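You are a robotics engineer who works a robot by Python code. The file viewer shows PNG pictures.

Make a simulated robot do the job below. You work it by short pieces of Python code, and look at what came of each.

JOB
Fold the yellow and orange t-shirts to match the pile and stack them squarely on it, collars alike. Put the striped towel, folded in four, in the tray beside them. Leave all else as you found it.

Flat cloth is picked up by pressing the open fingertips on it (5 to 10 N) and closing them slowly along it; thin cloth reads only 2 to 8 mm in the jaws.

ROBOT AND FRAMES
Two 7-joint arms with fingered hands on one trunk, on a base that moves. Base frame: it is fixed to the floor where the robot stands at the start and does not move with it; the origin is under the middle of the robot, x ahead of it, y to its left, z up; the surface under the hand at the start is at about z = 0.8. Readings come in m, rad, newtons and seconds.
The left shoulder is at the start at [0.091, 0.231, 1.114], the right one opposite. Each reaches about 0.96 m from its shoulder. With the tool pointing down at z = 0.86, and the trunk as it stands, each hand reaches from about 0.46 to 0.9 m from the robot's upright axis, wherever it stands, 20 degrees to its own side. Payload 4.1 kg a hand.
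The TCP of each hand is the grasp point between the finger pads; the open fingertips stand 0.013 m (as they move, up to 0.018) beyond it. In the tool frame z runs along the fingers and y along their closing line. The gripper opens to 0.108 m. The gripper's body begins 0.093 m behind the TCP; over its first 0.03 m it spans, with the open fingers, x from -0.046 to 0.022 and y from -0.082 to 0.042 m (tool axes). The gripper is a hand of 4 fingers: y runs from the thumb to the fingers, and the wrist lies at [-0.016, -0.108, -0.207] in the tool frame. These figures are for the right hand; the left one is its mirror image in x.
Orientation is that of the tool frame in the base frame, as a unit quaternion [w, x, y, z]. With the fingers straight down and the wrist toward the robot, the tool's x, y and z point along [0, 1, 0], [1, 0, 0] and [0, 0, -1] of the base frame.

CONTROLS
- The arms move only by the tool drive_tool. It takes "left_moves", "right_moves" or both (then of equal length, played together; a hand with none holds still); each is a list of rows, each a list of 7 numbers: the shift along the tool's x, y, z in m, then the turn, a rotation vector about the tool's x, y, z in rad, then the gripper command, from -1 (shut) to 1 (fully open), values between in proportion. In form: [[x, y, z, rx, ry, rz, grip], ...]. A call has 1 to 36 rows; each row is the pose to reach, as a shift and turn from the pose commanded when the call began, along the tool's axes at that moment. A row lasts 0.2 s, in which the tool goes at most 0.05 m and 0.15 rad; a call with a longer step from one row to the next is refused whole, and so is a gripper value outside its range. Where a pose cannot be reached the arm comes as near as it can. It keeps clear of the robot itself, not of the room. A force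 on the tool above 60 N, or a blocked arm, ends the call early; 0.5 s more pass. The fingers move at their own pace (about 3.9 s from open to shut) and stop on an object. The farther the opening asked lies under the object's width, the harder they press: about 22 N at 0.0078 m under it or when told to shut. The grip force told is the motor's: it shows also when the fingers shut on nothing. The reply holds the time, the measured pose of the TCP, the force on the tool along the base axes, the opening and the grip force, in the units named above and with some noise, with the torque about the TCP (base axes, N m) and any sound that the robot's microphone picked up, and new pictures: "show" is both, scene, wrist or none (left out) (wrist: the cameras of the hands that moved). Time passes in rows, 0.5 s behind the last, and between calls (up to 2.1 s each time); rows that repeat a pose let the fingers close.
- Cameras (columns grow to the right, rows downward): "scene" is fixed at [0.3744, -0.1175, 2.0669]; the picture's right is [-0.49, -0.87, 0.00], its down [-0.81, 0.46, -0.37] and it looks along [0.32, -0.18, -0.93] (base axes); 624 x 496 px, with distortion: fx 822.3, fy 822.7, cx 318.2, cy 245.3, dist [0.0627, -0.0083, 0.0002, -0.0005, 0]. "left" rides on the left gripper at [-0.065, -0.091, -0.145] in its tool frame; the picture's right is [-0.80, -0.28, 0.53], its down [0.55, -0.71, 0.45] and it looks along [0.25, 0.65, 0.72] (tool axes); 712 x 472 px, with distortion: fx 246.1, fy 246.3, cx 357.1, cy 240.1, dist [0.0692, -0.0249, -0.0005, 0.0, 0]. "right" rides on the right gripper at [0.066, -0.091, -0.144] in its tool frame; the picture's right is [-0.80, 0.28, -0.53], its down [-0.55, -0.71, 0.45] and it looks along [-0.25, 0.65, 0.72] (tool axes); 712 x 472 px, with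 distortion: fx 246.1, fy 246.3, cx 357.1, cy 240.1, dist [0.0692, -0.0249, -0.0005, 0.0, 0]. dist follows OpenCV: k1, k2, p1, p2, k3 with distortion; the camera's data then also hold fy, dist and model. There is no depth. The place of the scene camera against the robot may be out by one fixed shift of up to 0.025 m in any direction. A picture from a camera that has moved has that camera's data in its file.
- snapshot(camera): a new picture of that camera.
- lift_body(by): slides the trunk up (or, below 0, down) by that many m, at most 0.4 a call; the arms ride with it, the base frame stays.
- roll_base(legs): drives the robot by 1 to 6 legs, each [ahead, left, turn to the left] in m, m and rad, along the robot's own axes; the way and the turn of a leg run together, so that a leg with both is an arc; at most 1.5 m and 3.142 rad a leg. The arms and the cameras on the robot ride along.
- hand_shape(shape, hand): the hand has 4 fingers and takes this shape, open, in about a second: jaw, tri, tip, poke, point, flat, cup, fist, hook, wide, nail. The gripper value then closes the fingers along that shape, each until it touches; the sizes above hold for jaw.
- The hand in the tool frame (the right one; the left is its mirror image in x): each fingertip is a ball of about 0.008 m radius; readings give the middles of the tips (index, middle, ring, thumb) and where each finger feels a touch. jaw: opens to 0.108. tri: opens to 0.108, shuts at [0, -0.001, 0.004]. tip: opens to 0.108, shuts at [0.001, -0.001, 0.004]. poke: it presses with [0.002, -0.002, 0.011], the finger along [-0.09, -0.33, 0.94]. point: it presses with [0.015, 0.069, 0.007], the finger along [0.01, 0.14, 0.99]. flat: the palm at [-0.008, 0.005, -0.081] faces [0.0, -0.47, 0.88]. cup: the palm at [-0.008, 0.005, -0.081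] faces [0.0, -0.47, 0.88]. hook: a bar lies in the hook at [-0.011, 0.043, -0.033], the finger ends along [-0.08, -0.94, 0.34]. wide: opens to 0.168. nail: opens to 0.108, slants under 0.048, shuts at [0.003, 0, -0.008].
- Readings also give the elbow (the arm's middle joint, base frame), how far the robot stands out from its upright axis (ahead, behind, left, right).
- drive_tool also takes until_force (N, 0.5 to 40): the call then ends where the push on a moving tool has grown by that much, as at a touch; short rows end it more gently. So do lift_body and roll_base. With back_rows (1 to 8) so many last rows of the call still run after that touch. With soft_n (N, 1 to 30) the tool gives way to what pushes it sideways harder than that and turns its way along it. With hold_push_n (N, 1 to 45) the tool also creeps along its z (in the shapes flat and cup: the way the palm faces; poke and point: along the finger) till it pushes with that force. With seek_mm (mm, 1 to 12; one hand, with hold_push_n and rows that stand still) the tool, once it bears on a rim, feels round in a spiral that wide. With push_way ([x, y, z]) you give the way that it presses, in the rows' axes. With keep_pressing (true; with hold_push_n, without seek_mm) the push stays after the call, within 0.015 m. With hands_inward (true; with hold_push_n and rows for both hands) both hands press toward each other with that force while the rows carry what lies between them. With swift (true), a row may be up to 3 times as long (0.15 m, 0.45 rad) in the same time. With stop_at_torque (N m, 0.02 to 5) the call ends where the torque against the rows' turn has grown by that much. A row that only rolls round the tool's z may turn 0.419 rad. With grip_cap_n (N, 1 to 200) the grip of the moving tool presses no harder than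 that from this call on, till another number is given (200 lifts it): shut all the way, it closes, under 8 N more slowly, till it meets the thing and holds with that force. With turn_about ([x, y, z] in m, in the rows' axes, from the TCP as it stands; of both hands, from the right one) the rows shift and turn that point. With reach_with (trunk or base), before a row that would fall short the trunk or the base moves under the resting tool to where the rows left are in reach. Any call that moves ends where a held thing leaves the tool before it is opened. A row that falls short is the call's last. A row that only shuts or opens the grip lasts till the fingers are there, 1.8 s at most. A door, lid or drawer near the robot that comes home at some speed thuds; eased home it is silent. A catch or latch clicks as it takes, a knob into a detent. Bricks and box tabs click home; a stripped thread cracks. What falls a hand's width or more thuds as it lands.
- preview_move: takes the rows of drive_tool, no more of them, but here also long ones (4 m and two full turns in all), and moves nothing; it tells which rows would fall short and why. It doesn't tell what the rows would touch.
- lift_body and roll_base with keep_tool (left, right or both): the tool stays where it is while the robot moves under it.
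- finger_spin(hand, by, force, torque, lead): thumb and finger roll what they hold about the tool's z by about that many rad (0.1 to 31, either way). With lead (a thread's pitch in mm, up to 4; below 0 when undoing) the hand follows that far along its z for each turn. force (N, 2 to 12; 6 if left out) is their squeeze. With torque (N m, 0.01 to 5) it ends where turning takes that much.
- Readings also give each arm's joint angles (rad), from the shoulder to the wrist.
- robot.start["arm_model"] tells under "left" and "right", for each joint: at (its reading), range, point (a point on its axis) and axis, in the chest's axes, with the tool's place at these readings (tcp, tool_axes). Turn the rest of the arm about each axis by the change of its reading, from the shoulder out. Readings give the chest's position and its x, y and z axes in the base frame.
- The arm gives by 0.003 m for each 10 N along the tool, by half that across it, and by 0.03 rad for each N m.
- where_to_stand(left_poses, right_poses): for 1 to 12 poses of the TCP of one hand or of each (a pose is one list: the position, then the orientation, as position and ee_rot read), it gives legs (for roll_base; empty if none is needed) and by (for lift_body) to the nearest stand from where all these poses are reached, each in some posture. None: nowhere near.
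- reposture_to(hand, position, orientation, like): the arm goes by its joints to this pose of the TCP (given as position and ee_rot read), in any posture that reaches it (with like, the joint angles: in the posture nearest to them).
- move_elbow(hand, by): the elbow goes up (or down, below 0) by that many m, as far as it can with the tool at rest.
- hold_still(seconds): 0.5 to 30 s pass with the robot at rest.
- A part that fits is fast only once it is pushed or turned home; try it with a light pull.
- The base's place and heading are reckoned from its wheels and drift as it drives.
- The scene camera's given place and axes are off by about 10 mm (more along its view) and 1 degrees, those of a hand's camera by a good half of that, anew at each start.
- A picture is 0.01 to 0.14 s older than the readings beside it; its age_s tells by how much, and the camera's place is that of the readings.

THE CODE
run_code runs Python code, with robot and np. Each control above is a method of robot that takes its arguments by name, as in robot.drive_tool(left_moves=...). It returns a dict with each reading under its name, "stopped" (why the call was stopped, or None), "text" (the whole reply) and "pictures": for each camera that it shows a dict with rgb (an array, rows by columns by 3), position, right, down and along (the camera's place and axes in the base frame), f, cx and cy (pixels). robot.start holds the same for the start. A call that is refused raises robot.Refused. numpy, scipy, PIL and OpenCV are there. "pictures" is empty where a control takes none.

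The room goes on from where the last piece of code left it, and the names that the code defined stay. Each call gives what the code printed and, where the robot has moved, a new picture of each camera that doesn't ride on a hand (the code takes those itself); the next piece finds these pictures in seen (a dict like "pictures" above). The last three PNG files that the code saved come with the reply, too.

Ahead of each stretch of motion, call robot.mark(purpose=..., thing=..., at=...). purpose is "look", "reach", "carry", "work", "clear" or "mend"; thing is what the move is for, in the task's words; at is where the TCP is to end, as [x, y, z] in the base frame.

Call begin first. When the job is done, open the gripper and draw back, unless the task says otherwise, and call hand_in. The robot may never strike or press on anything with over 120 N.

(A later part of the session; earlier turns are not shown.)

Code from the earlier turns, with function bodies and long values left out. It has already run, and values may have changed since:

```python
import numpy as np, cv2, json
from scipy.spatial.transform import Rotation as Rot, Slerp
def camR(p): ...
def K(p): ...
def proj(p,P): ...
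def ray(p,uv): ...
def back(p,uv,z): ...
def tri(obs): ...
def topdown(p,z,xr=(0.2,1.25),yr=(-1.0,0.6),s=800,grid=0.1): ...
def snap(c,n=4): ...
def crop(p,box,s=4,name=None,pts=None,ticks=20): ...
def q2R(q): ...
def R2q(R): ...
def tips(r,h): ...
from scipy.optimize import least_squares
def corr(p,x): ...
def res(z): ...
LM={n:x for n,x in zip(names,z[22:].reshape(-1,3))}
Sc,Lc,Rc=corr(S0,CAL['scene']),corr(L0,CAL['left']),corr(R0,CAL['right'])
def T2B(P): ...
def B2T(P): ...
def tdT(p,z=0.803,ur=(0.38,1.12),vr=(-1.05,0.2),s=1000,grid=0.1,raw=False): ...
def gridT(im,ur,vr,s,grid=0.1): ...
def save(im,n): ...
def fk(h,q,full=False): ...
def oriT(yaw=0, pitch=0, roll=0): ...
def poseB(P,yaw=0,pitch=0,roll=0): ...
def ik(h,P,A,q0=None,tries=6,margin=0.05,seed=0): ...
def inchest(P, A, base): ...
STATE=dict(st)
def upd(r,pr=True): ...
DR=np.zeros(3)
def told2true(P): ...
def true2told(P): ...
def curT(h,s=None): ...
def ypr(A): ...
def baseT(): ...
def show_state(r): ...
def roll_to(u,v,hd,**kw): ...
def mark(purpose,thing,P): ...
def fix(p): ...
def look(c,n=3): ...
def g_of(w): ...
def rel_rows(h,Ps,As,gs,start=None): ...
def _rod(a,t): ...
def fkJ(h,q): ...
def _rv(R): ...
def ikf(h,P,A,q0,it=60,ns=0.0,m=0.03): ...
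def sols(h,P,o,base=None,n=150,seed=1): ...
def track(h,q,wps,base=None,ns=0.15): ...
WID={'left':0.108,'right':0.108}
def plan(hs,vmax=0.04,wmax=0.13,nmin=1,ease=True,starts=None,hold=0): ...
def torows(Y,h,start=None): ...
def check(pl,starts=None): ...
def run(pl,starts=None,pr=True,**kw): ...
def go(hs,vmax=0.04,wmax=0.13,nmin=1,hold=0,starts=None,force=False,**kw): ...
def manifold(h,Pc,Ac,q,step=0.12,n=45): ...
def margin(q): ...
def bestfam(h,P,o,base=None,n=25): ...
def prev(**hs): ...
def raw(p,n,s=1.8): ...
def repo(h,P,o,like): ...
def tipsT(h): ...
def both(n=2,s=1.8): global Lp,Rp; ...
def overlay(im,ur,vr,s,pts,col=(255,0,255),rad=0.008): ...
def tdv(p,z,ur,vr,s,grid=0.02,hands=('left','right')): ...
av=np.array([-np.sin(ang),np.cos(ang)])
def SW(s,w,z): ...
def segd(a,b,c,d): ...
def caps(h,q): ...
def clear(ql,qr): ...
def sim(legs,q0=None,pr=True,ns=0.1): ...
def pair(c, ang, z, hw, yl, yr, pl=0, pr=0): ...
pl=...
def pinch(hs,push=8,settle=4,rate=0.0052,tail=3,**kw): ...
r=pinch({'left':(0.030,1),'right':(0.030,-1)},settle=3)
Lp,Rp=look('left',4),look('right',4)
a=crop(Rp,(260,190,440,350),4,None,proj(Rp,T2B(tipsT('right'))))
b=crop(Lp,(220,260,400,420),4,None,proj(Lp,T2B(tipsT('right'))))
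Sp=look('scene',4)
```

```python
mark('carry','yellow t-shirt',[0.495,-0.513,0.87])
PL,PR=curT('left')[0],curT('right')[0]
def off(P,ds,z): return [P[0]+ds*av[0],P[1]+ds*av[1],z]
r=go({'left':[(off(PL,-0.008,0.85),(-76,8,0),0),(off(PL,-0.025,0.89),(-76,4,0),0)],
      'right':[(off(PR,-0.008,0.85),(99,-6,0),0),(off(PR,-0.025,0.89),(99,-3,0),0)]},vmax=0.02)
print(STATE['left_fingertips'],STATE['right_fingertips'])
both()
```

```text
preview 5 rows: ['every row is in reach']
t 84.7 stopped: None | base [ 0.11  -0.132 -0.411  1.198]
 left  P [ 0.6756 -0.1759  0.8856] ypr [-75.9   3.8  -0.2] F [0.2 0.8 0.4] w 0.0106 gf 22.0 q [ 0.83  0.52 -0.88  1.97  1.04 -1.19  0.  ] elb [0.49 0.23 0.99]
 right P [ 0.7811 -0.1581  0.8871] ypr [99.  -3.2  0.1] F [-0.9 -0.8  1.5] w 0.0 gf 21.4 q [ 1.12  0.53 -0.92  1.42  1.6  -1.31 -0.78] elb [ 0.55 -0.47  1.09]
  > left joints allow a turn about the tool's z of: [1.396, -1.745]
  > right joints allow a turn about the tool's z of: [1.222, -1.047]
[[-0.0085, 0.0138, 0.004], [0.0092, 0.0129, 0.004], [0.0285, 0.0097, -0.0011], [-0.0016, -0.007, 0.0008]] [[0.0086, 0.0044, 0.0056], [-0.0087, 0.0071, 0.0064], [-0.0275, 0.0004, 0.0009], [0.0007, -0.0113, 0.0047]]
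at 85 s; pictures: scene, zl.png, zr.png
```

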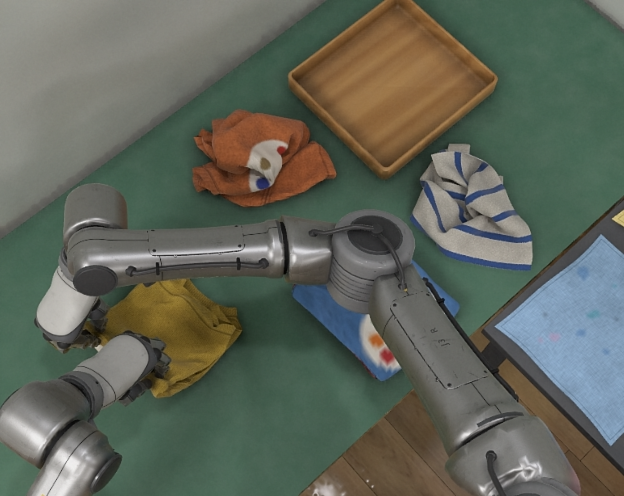

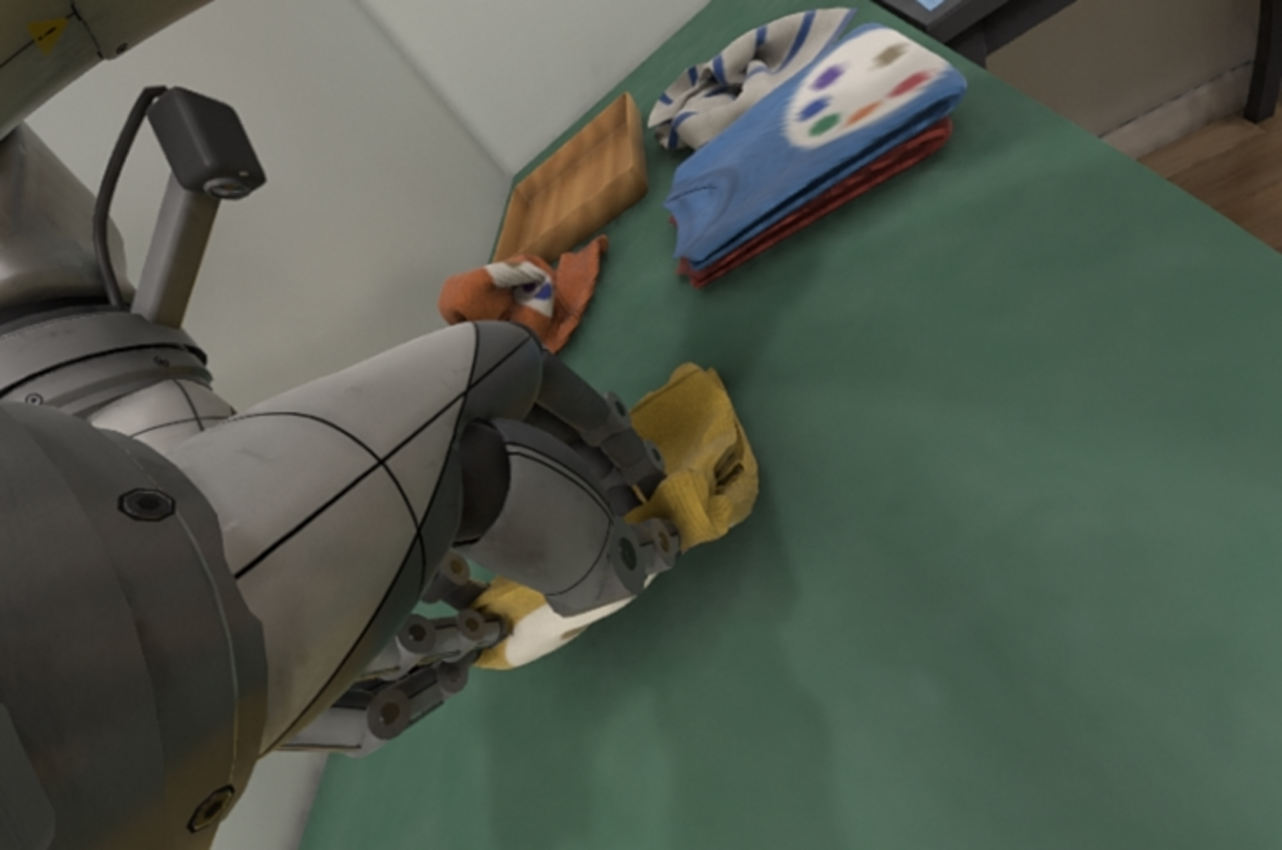

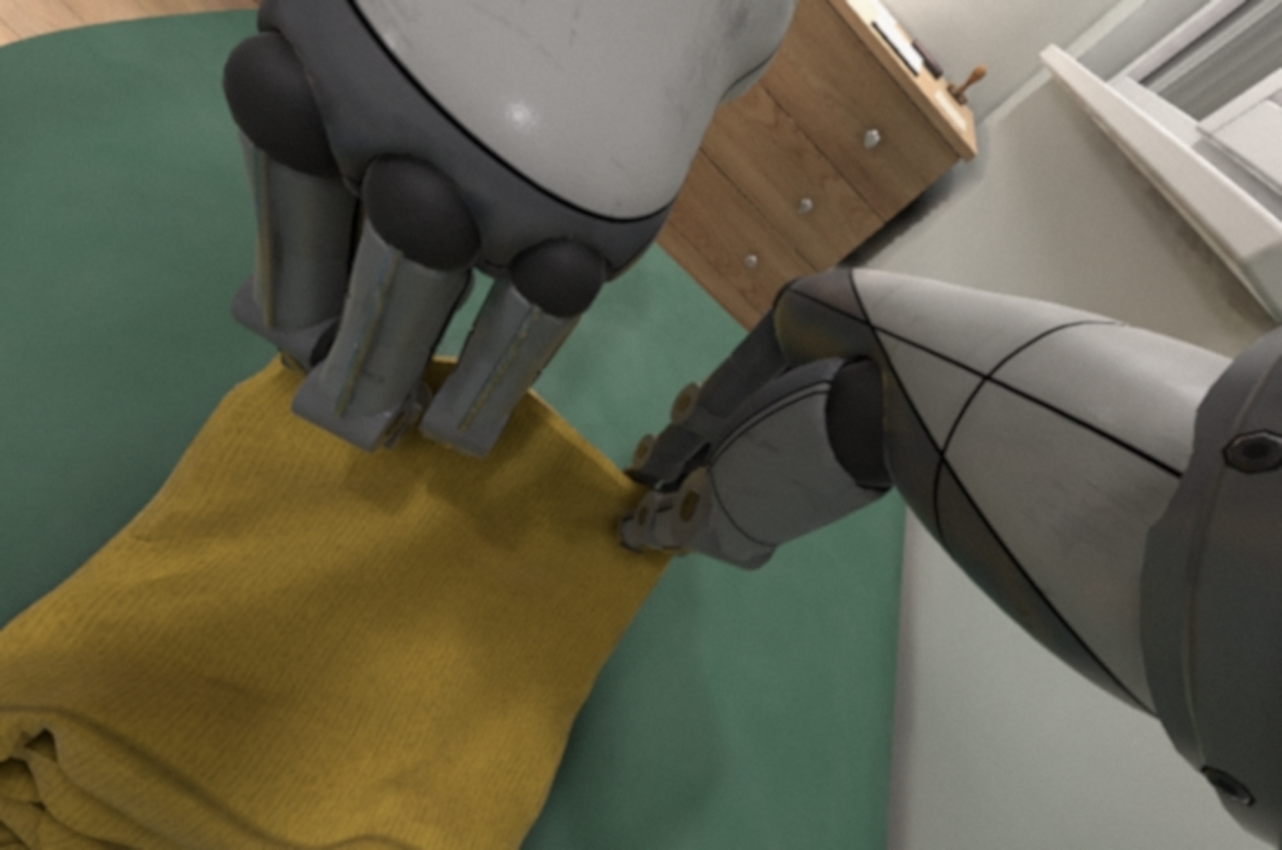

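```python
print('side table foot',B2T(back(Sc,[(441,420)],0.0)), B2T(back(Lp,[(1258/1.8,120/1.8)],0.0)))
b0=tuple(baseT()); cc=(curT('left')[0][:2]+curT('right')[0][:2])/2
for b1 in [(0.02,-0.30,-22,1.2),(0.02,-0.27,-25,1.2),(0.0,-0.30,-25,1.2)]:
    print(b1)
    sim([(b0,pair((0.74,-0.17),90,1.08,0.054,-175,0,-8,0)),(b1,pair((0.69,-0.515),2,1.06,0.054,-175,0,-15,5)),(b1,pair((0.58,-0.513),2,0.96,0.054,-175,0,-20,15)),(b1,pair((0.495,-0.511),2,0.865,0.054,-175,0,-22,22)),(b1,pair((0.45,-0.511),2,0.87,0.054,-175,0,0,0))])
```

```text
side table foot [[ 0.3804 -0.6418  0.    ]] [[-0.3305 -1.1402  0.    ]]
(0.02, -0.3, -22, 1.2)
 l err 0.000 m 0.54 [ 1.3  0.6 -0.8  1.8  1.5 -1.5 -0. ] ez 1.17 | r err 0.000 m 0.61 [ 1.3  0.7 -0.8  1.4  1.8 -1.4 -0.5] ez 1.19 | clr 0.035
 l err 0.000 m 0.19 [ 1.5  0.6 -1.1  1.2  1.9 -1.8 -1.6] ez 1.25 | r err 0.000 m 0.75 [ 1.3  0.6 -1.1  1.7  0.9 -1.3  0.9] ez 1.18 | clr 0.034
 l err 0.000 m 0.53 [ 1.4  0.7 -1.3  1.8  1.8 -1.5 -1.3] ez 1.21 | r err 0.000 m 0.36 [ 1.   0.8 -1.2  2.2  0.4 -1.2  1.2] ez 1.08 | clr 0.033
 l err 0.000 m 0.51 [ 1.3  0.6 -1.4  2.   1.6 -1.3 -1.1] ez 1.17 | r err 0.000 m 0.28 [ 0.6  0.8 -1.3  2.2 -0.1 -1.1  1.3] ez 0.99 | clr 0.033
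 l err 0.000 m 0.62 [ 1.2  0.7 -1.3  1.9  2.  -1.3 -1.3] ez 1.14 | r err 0.000 m 0.15 [ 0.8  0.9 -1.3  2.4  0.4 -1.4  1.2] ez 1.05 | clr 0.036
(0.02, -0.27, -25, 1.2)
 l err 0.000 m 0.54 [ 1.3  0.6 -0.8  1.8  1.5 -1.5 -0. ] ez 1.17 | r err 0.000 m 0.61 [ 1.3  0.7 -0.8  1.4  1.8 -1.4 -0.5] ez 1.19 | clr 0.035
 l err 0.000 m 0.20 [ 1.5  0.6 -1.1  1.2  1.9 -1.8 -1.6] ez 1.24 | r err 0.000 m 0.79 [ 1.3  0.6 -1.1  1.7  0.9 -1.2  0.9] ez 1.18 | clr 0.034
 l err 0.000 m 0.54 [ 1.4  0.7 -1.3  1.8  1.8 -1.5 -1.3] ez 1.21 | r err 0.000 m 0.41 [ 1.   0.8 -1.1  2.1  0.4 -1.1  1.1] ez 1.08 | clr 0.033
 l err 0.000 m 0.55 [ 1.3  0.6 -1.4  2.   1.6 -1.3 -1. ] ez 1.17 | r err 0.000 m 0.32 [ 0.6  0.8 -1.2  2.2 -0.1 -1.   1.2] ez 0.99 | clr 0.033
 l err 0.000 m 0.65 [ 1.2  0.6 -1.3  1.9  2.  -1.3 -1.3] ez 1.13 | r err 0.000 m 0.19 [ 0.8  0.9 -1.2  2.3  0.5 -1.3  1.2] ez 1.05 | clr 0.036
(0.0, -0.3, -25, 1.2)
 l err 0.000 m 0.54 [ 1.3  0.6 -0.8  1.8  1.5 -1.5 -0. ] ez 1.17 | r err 0.000 m 0.61 [ 1.3  0.7 -0.8  1.4  1.8 -1.4 -0.5] ez 1.19 | clr 0.035
 l err 0.000 m 0.18 [ 1.5  0.7 -1.1  1.2  1.9 -1.8 -1.6] ez 1.24 | r err 0.000 m 0.79 [ 1.4  0.5 -1.1  1.6  0.9 -1.2  0.9] ez 1.18 | clr 0.034
 l err 0.000 m 0.53 [ 1.4  0.8 -1.2  1.8  1.8 -1.5 -1.3] ez 1.21 | r err 0.000 m 0.47 [ 1.   0.7 -1.2  2.   0.4 -1.2  1.2] ez 1.08 | clr 0.033
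 l err 0.000 m 0.51 [ 1.3  0.7 -1.4  2.   1.6 -1.3 -1.1] ez 1.17 | r err 0.000 m 0.36 [ 0.7  0.7 -1.3  2.2 -0.1 -1.1  1.3] ez 0.99 | clr 0.033
 l err 0.000 m 0.63 [ 1.2  0.7 -1.3  1.9  2.  -1.3 -1.3] ez 1.14 | r err 0.000 m 0.24 [ 0.9  0.8 -1.3  2.3  0.5 -1.3  1.2] ez 1.05 | clr 0.036
at 85 s; pictures: none, as the robot has not moved
```

```python
def pairw(c,ang,z,hw,yl,yr,pl=0,pr=0,w=0):
    d=pair(c,ang,z,hw,yl,yr,pl,pr); return {h:(d[h][0],d[h][1],w) for h in d}
def seq(*ds): return {h:[d[h] for d in ds] for h in ds[0]}
HW=np.linalg.norm(curT('left')[0][:2]-curT('right')[0][:2])/2; print(HW,cc)
r=go(seq(pairw((0.736,-0.205),99,0.97,HW,-175,0,0,0),pairw((0.742,-0.20),92,1.085,HW,-175,0,-8,0)),vmax=0.03)
r=roll_to(0.02,-0.27,-25)
both(3)
```

```text
0.05347160461403793 [ 0.7284 -0.167 ]
preview 8 rows: ['every row is in reach']
t 87.0 stopped: None | base [ 0.11  -0.132 -0.411  1.198]
 left  P [ 0.6887 -0.2031  1.0847] ypr [-83.   -8.4  -0.2] F [-0.1  0.7  1.4] w 0.0096 gf 21.9 q [ 1.31  0.46 -0.76  1.82  1.44 -1.57  0.06] elb [0.58 0.16 1.15]
 right P [ 0.7969 -0.1993  1.0845] ypr [92.1  0.1  0.2] F [-1.8 -0.1  1.8] w 0.0 gf 21.7 q [ 1.32  0.69 -0.76  1.47  1.78 -1.46 -0.59] elb [ 0.55 -0.51  1.19]
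  > left joints allow a turn about the tool's z of: [1.222, -2.094]
  > right joints allow a turn about the tool's z of: [1.222, -1.047]
t 89.3 stopped: None | base [  0.017  -0.268 -25.22    1.198]
 left  P [ 0.515  -0.5765  1.085 ] ypr [-107.6   -8.4   -0. ] F [-0.2  0.7  0. ] w 0.0086 gf 21.9 q [ 1.31  0.46 -0.76  1.82  1.44 -1.57  0.06] elb [ 0.57 -0.2   1.15]
 right P [ 0.6149 -0.6186  1.0838] ypr [67.5  0.1  0.2] F [-1.3  0.5  1.9] w 0.0 gf 22.4 q [ 1.32  0.69 -0.76  1.47  1.78 -1.46 -0.6 ] elb [ 0.27 -0.8   1.19]
at 90 s; pictures: scene, zl.png, zr.png
```

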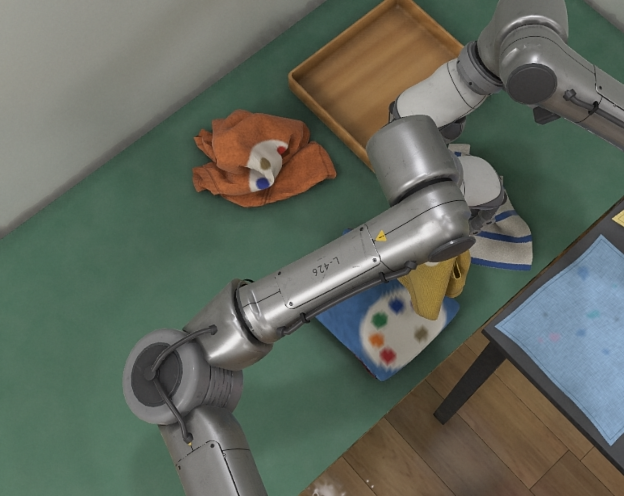

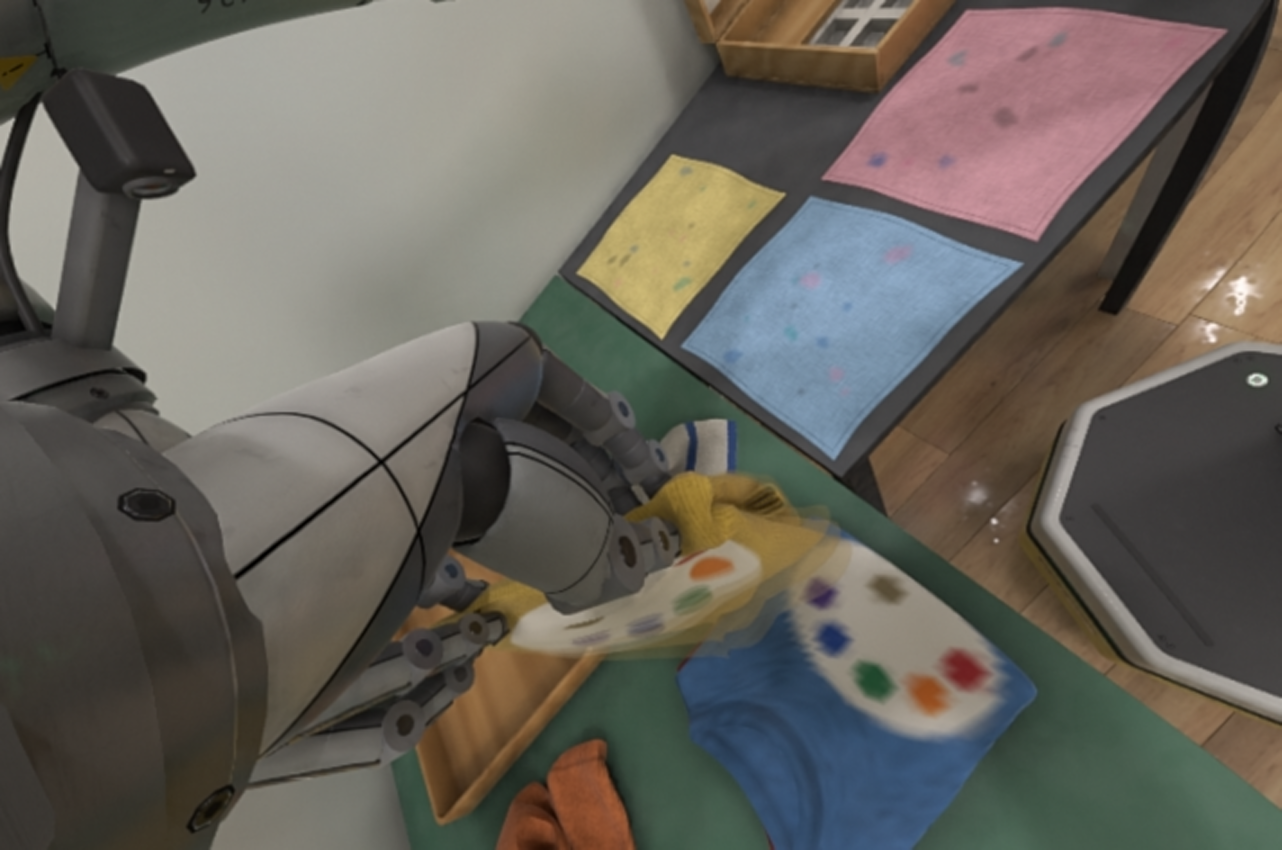

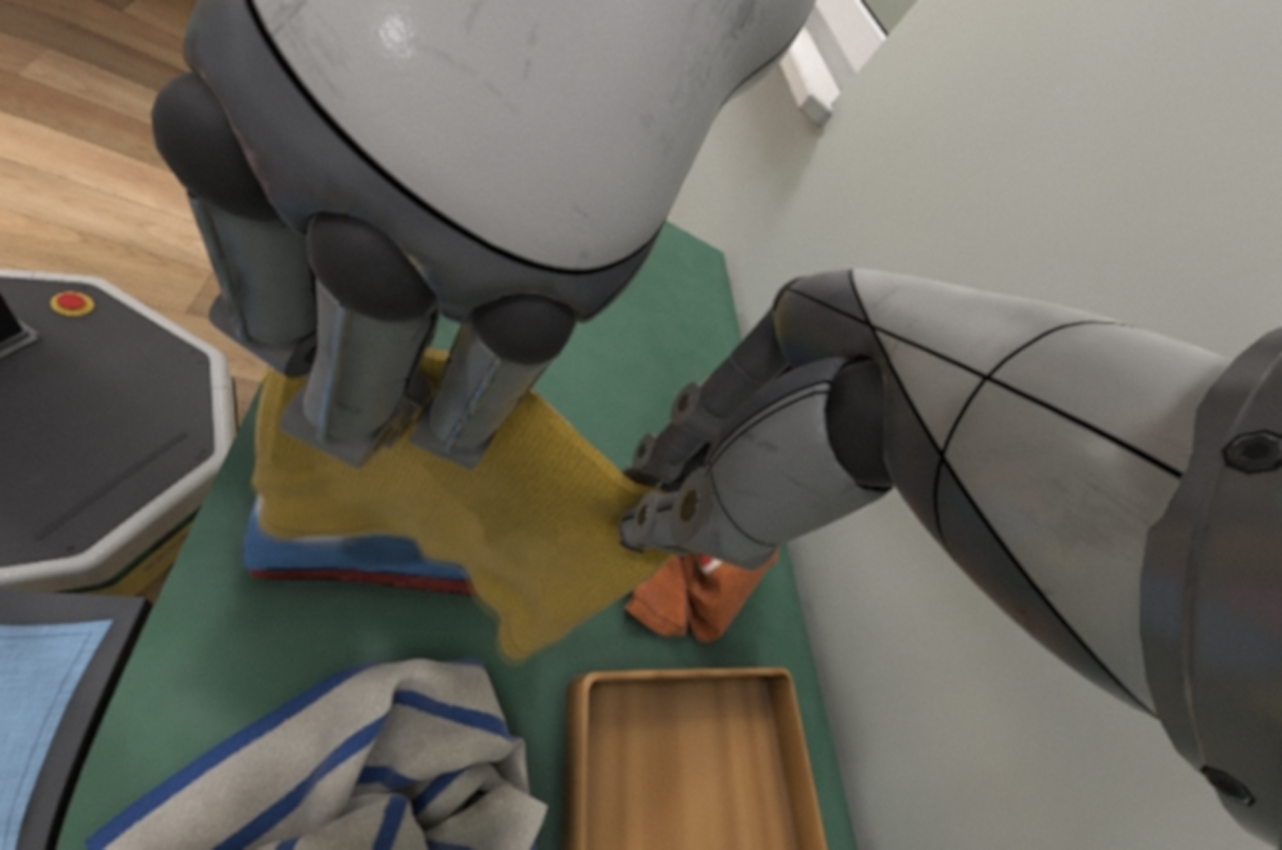

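```python
def fitDR(obs,apply=True):
    """obs: list of (fixed picture made with the current DR, {name:uv})"""
    global DR
    def moved(p,x):
        q=dict(p); Rz=Rot.from_euler('z',x[2]).as_matrix(); c=np.array([0.6,-0.3,0])
        q['position']=Rz@(p['position']-c)+c+[x[0],x[1],0]
        for k in('right','down','along'): q[k]=Rz@p[k]
        return q
    def f(x): return np.concatenate([(proj(moved(p,x),LM[n])[0]-uv)/1.0 for p,o in obs for n,uv in o.items()]+[x[:2]/0.02,[x[2]/0.012]])
    s=least_squares(f,np.zeros(3),loss='soft_l1'); x=s.x
    print('drift change',x,'res px',np.round(s.fun[:-3],1))
    if apply:
        Rz=Rot.from_euler('z',x[2]).as_matrix()[:2,:2]; c=np.array([0.6,-0.3])
        DR=np.r_[Rz@(DR[:2]-c)+c+x[:2],DR[2]+x[2]]
    return x
def px(d,s=1.8): return {k:(np.array(v,float)+0.5)/s-0.5 for k,v in d.items()}
fitDR([(Lp,px(dict(purple=(821,594),blue=(832,638),green=(874,681),orange=(927,692),red=(966,669),olive=(886,587),sc=(836,459))))])
print(DR,baseT())
Lp,Rp=look('left',1),look('right',1); save(tdT(Lp,0.8),'z1.png'); save(tdT(Rp,0.8),'z2.png')
```

```text
drift change [ 0.0046  0.0001 -0.0001] res px [-0.5 -1.1  0.7 -0.1 -0.4 -0.8  0.8  1.  -0.6  0.1  0.6  0.9 -0.7 -0.3]
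[ 0.0047  0.0001 -0.0001] [  0.0215  -0.2685 -25.2267   1.1982]
at 92 s; pictures: z1.png, z2.png
```

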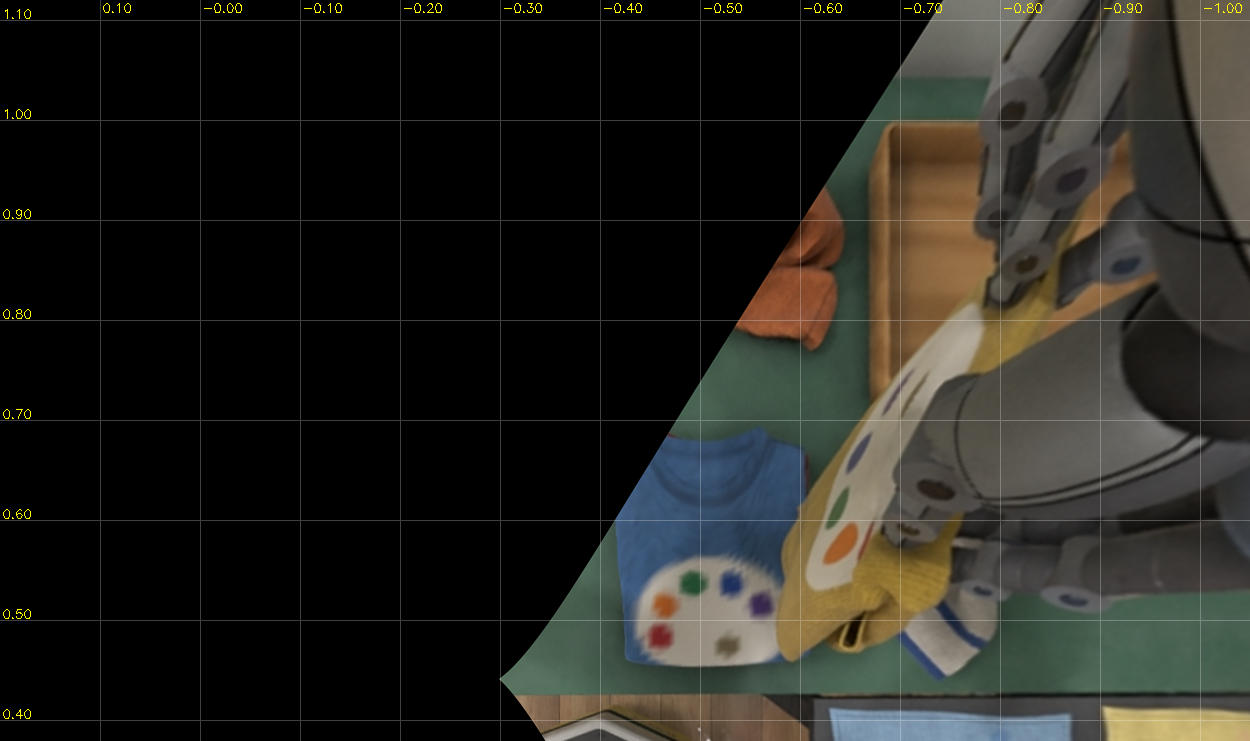

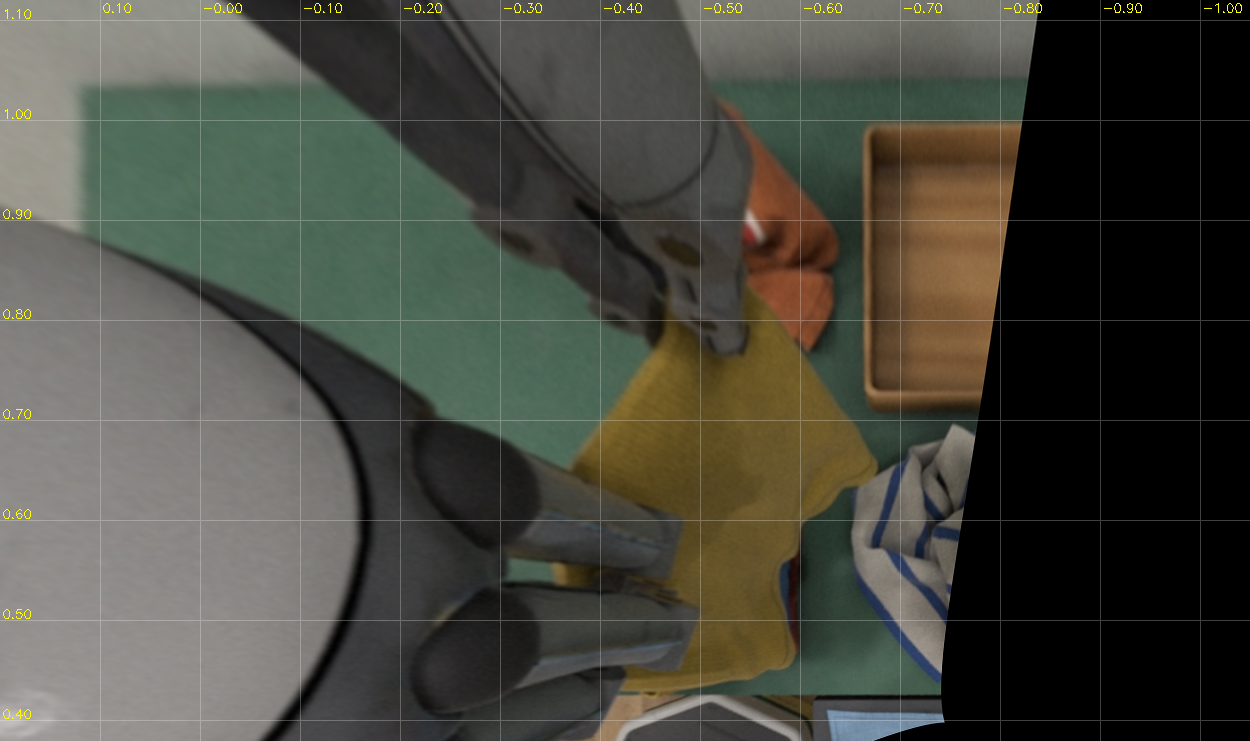

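```python
mark('carry','yellow t-shirt',[0.495,-0.513,0.865])
r=go(seq(pairw((0.66,-0.545),30,1.08,HW,-174,0,-14,3),pairw((0.725,-0.5065),1.7,1.045,HW,-172,0,-18,6)),vmax=0.03,wmax=0.1)
Lp,Rp=look('left',1),look('right',1); raw(Lp,'zl.png'); raw(Rp,'zr.png')
Sp=look('scene',1); crop(Sp,(220,100,520,400),3,'zs.png')
```

```text
preview 13 rows: ['every row is in reach']
t 95.2 stopped: None | base [  0.022  -0.268 -25.227   1.196]
 left  P [ 0.7238 -0.4524  1.0454] ypr [-170.4  -18.    -0.3] F [-0.2 -0.7 -2.1] w 0.004 gf 22.2 q [ 1.48  0.62 -1.01  1.2   1.83 -1.82 -1.58] elb [ 0.58 -0.17  1.23]
 right P [ 0.7264 -0.5587  1.0458] ypr [ 1.7  6.  -0.1] F [-2.4  0.5  2.5] w 0.0 gf 22.2 q [ 1.3   0.5  -0.99  1.57  0.84 -1.25  0.81] elb [ 0.31 -0.75  1.15]
  > left joints allow a turn about the tool's z of: [0.698, -2.793]
  > right joints allow a turn about the tool's z of: [0.873, -1.396]
at 97 s; pictures: scene, zl.png, zr.png, zs.png
```

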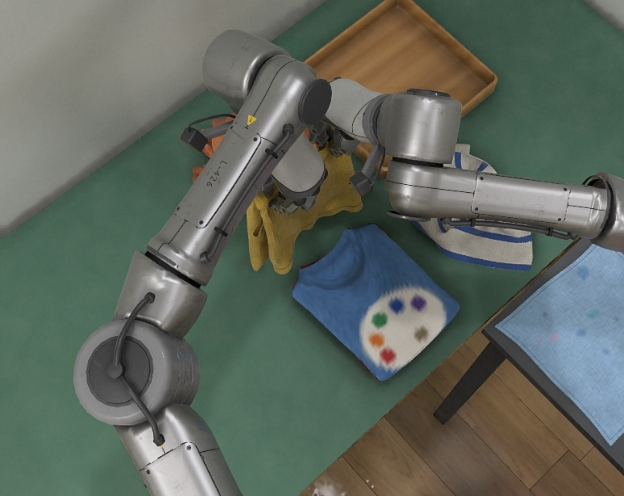

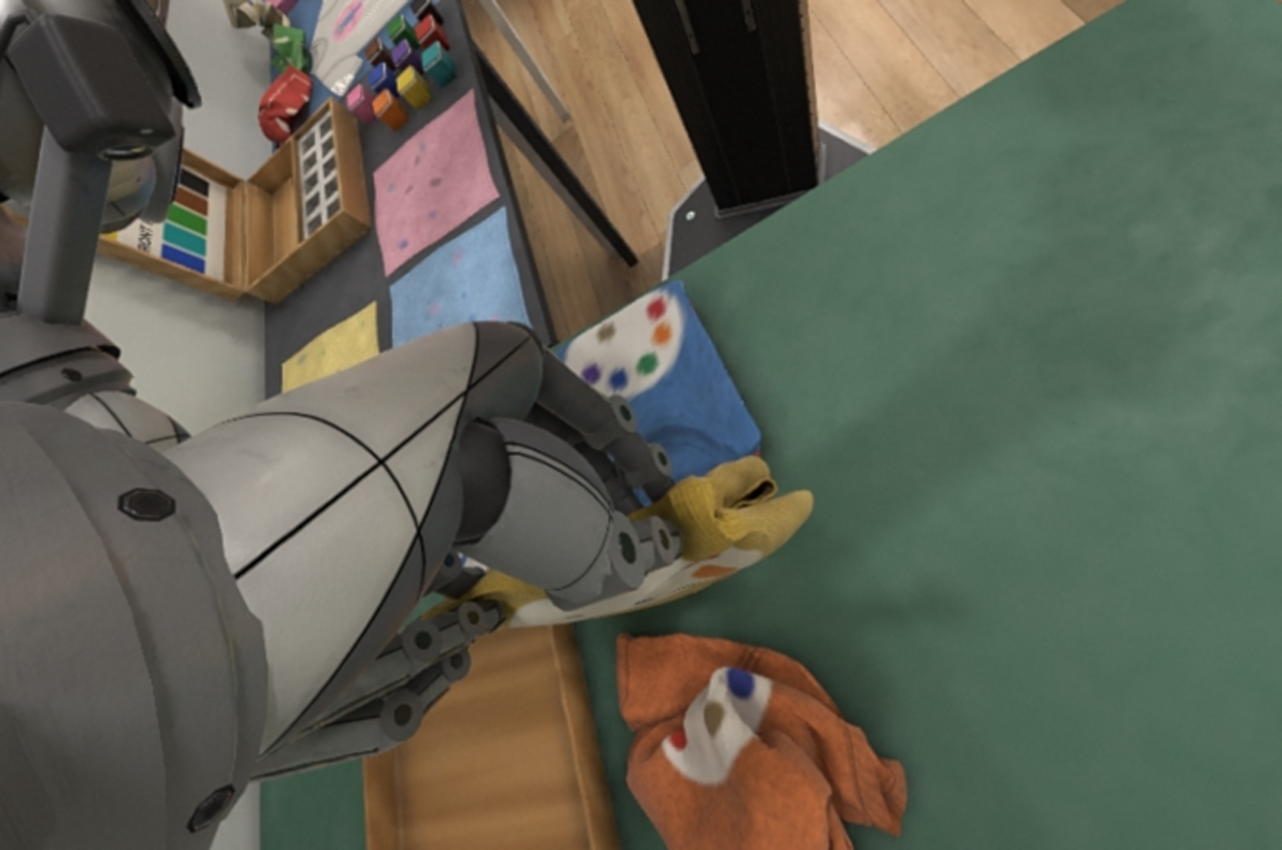

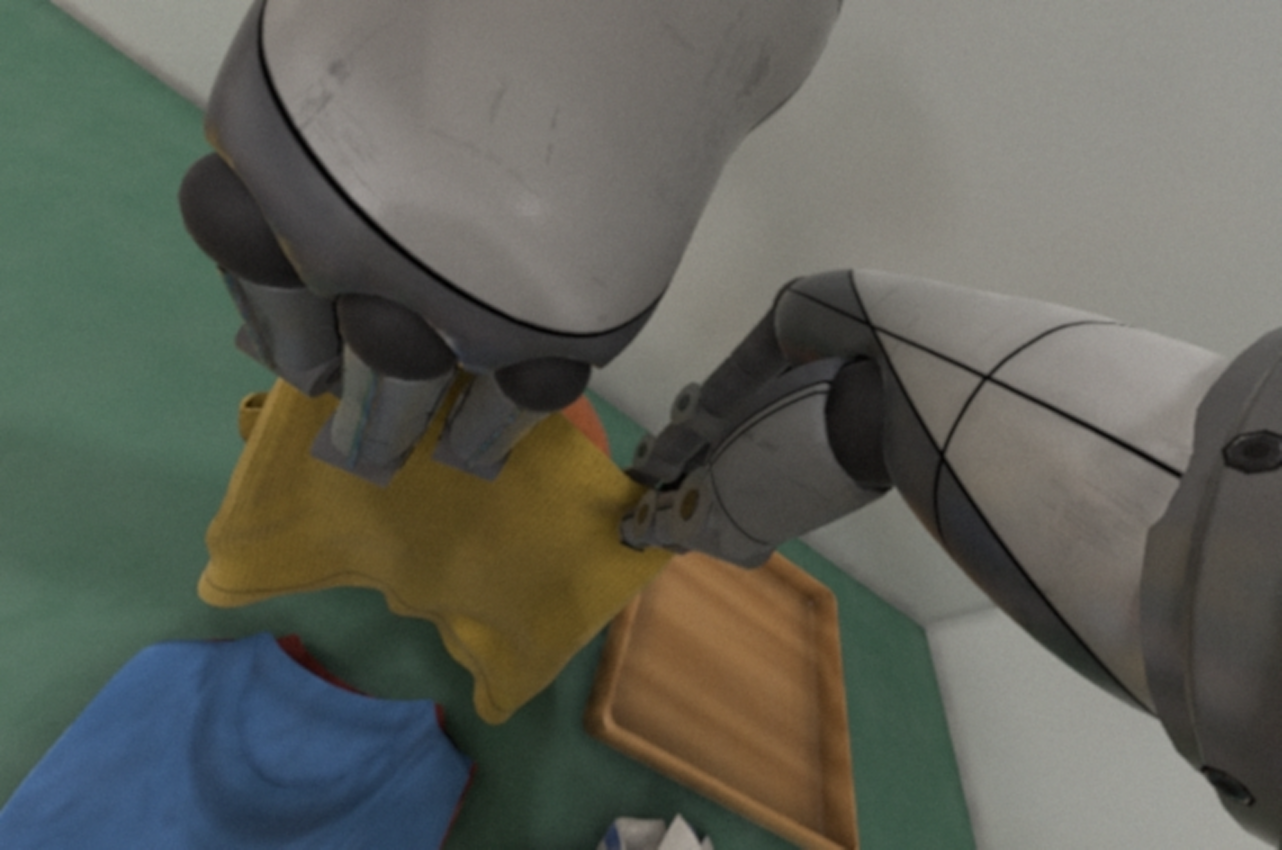

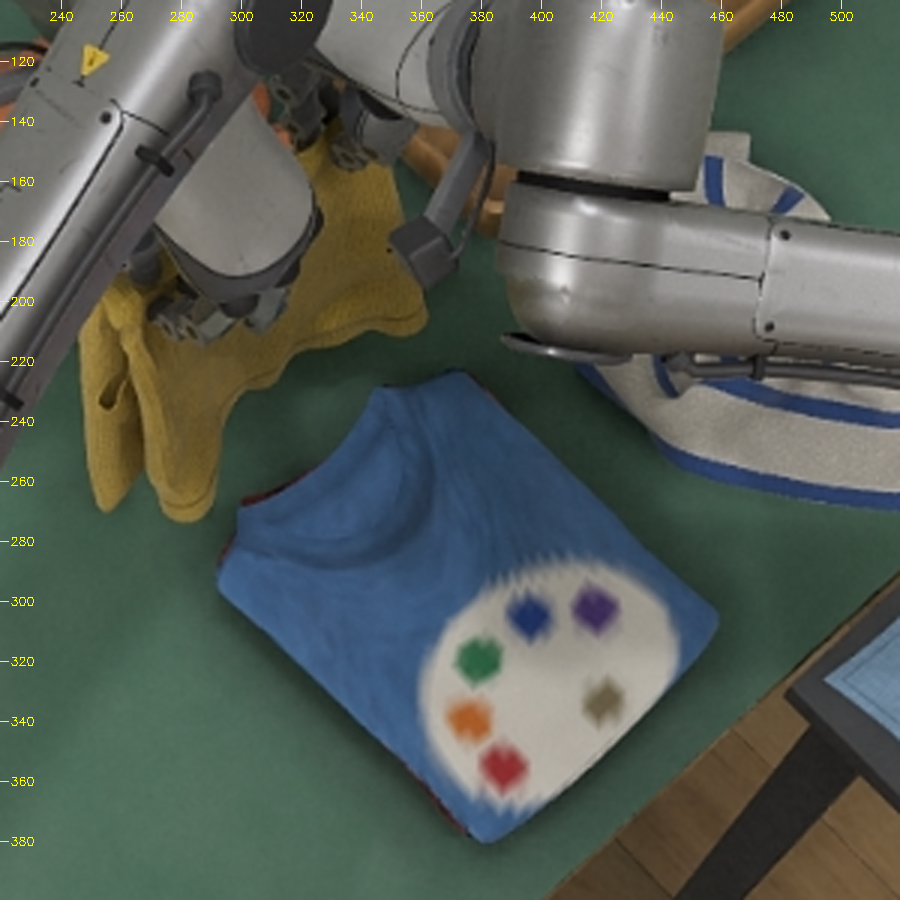

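```python
def triT(obs):
    X,res=tri(obs); return np.round(B2T(X),4),res
print(triT([(Sp,(283,272)),(Rp,(215/1.8,603/1.8))]))
print(triT([(Sp,(357,211)),(Rp,(493/1.8,722/1.8))]))
print('collar leaf left corner',triT([(Sp,(255,270)),(Lp,(810/1.8,494/1.8))]))
pl=plan(seq(pairw((0.715,-0.5068),1.7,1.005,HW,-172,0,-18,8),pairw((0.665,-0.508),1.7,0.985,HW,-173,0,-20,12),pairw((0.60,-0.51),1.7,0.962,HW,-174,0,-22,16),pairw((0.54,-0.512),1.7,0.918,HW,-175,0,-25,20),pairw((0.505,-0.513),1.7,0.872,HW,-175,0,-25,22)),vmax=0.022)
check(pl)
```

```text
(array([ 0.6779, -0.4286,  0.8547]), array([0.0034, 0.0034]))
(array([ 0.6825, -0.5895,  0.8446]), array([0.0037, 0.0037]))
collar leaf left corner (array([ 0.7113, -0.398 ,  0.8575]), array([0.0007, 0.0007]))
preview 16 rows: ['every row is in reach']
at 99 s; pictures: scene
```

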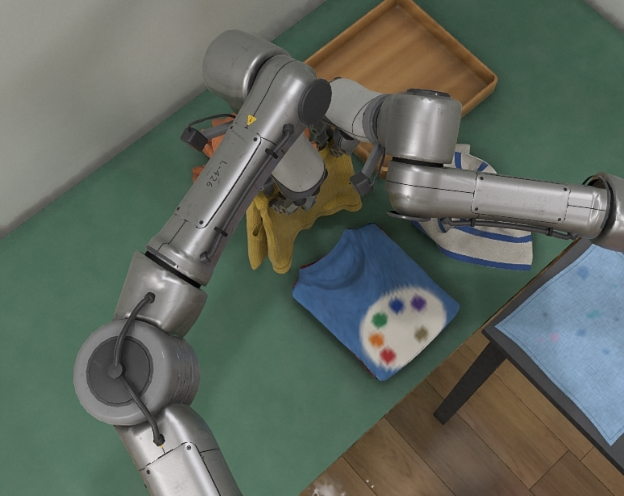

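```python
pl=plan(seq(pairw((0.726,-0.5075),1.7,1.012,HW,-172,0,-18,8),pairw((0.675,-0.509),1.7,0.998,HW,-173,0,-20,12),pairw((0.61,-0.511),1.7,0.972,HW,-174,0,-22,16),pairw((0.55,-0.513),1.7,0.925,HW,-175,0,-25,20),pairw((0.512,-0.514),1.7,0.875,HW,-175,0,-25,22)),vmax=0.022)
assert check(pl); r=run(pl)
Lp,Rp=look('left',2),look('right',2); raw(Lp,'zl.png'); raw(Rp,'zr.png')
def pile_ov(im,ur,vr,s):
    P=np.array([(0.65,-0.418),(0.675,-0.457),(0.665,-0.505),(0.677,-0.553),(0.652,-0.598),(0.464,-0.602),(0.453,-0.51),(0.459,-0.429)])
    pts=np.c_[(vr[1]-P[:,1])*s,(ur[1]-P[:,0])*s].astype(np.int32); cv2.polylines(im,[pts],True,(255,0,255),1); return im
def pileview(p,z,n='zs.png'):
    ur,vr=(0.42,0.76),(-0.68,-0.34); save(pile_ov(tdT(p,z,ur,vr,2600,0.02),ur,vr,2600),n)
Sp=look('scene',2); pileview(Sp,0.845)
```

```text
preview 16 rows: ['every row is in reach']
t 103.3 stopped: None | base [  0.022  -0.268 -25.227   1.198]
 left  P [ 0.5099 -0.4615  0.8742] ypr [-173.3  -24.9    0.3] F [ 0.1 -0.1  0. ] w 0.004 gf 21.4 q [ 1.18  0.61 -1.21  1.99  1.48 -1.51 -1.02] elb [ 0.57 -0.13  1.11]
 right P [ 0.513  -0.5678  0.8745] ypr [ 2.  22.2  0.1] F [-0.4  1.5  2.7] w 0.0 gf 22.0 q [ 0.58  0.77 -1.1   2.21 -0.04 -1.07  1.11] elb [ 0.08 -0.81  0.97]
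  > left joints allow a turn about the tool's z of: [1.222, -2.793]
  > right joints allow a turn about the tool's z of: [1.222, -2.967]
at 104 s; pictures: scene, zl.png, zr.png, zs.png
```

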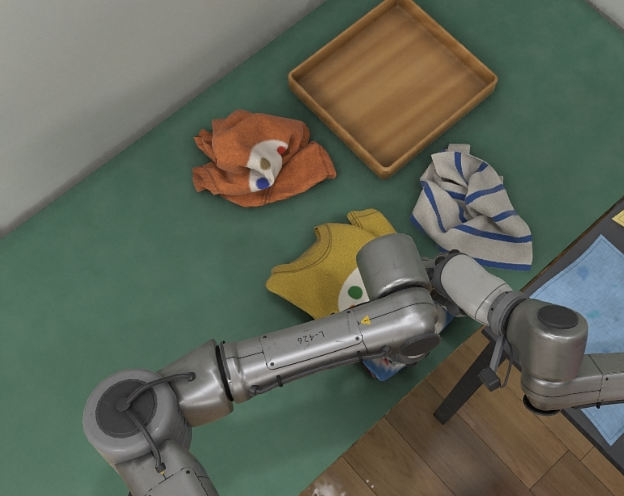

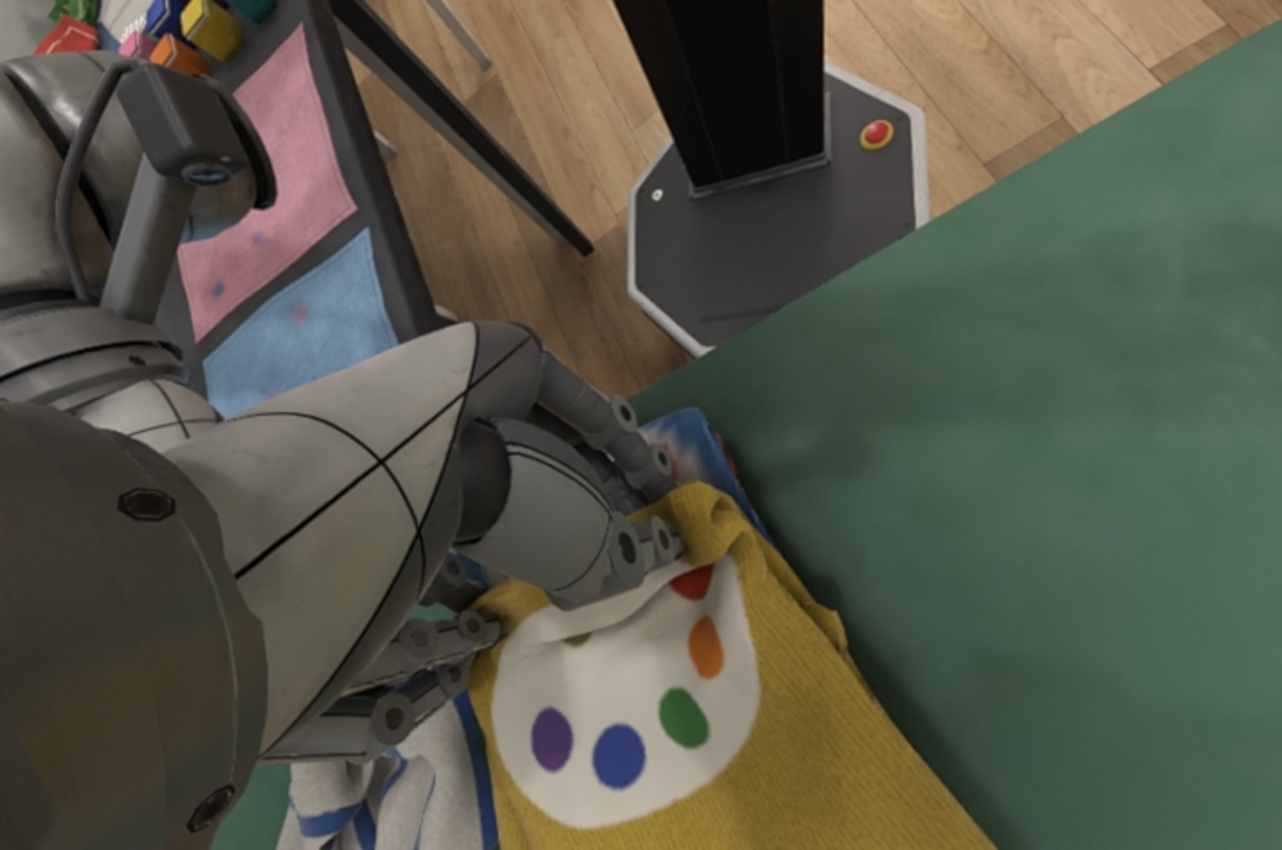

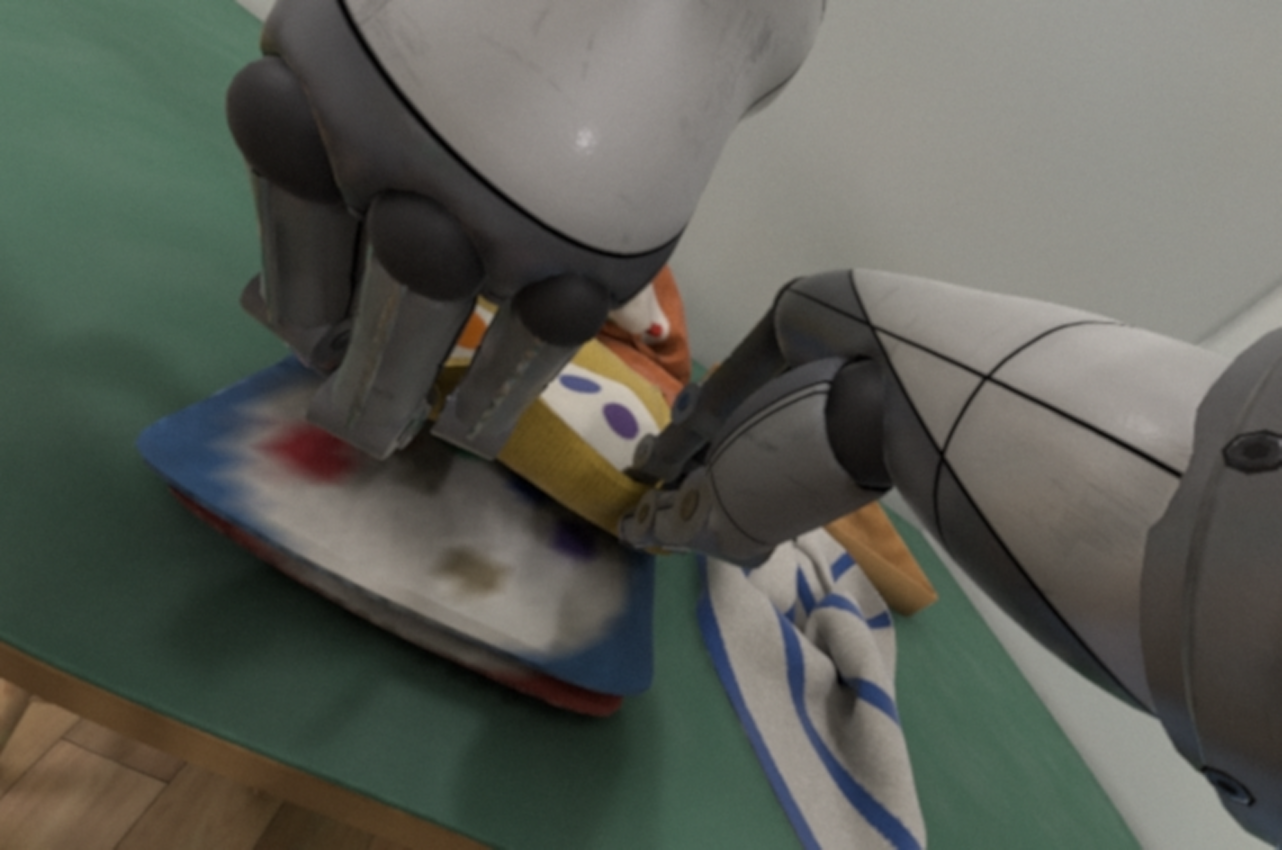

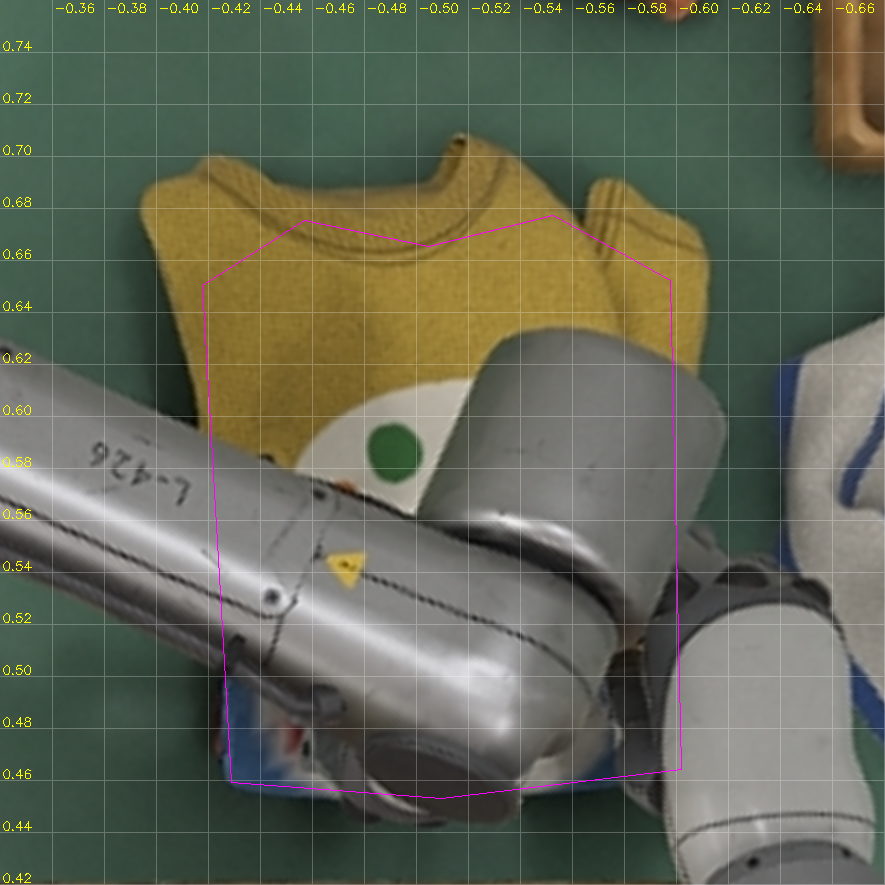

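```python
Lp,Rp=look('left',3),look('right',3); Sp=look('scene',4)
print('green',triT([(Sp,(355,293)),(Lp,(684/1.8,717/1.8))]))
print('blue',triT([(Lp,(619/1.8,756/1.8)),(Rp,(579/1.8,383/1.8))]))
print('purple',triT([(Lp,(552/1.8,738/1.8)),(Rp,(620/1.8,420/1.8))]))
pileview(Lp,0.852,'z1.png'); crop(Sp,(250,190,450,340),6,'z2.png'); crop(Lp,(250,210,580,472),3.6 and 3,'z3.png')
```

```text
green (array([ 0.5822, -0.4872,  0.8581]), array([0.0002, 0.0002]))
blue (array([ 0.5869, -0.5194,  0.8641]), array([0.001, 0.001]))
purple (array([ 0.5718, -0.5467,  0.8672]), array([0.0012, 0.0012]))
at 104 s; pictures: z1.png, z2.png, z3.png
```

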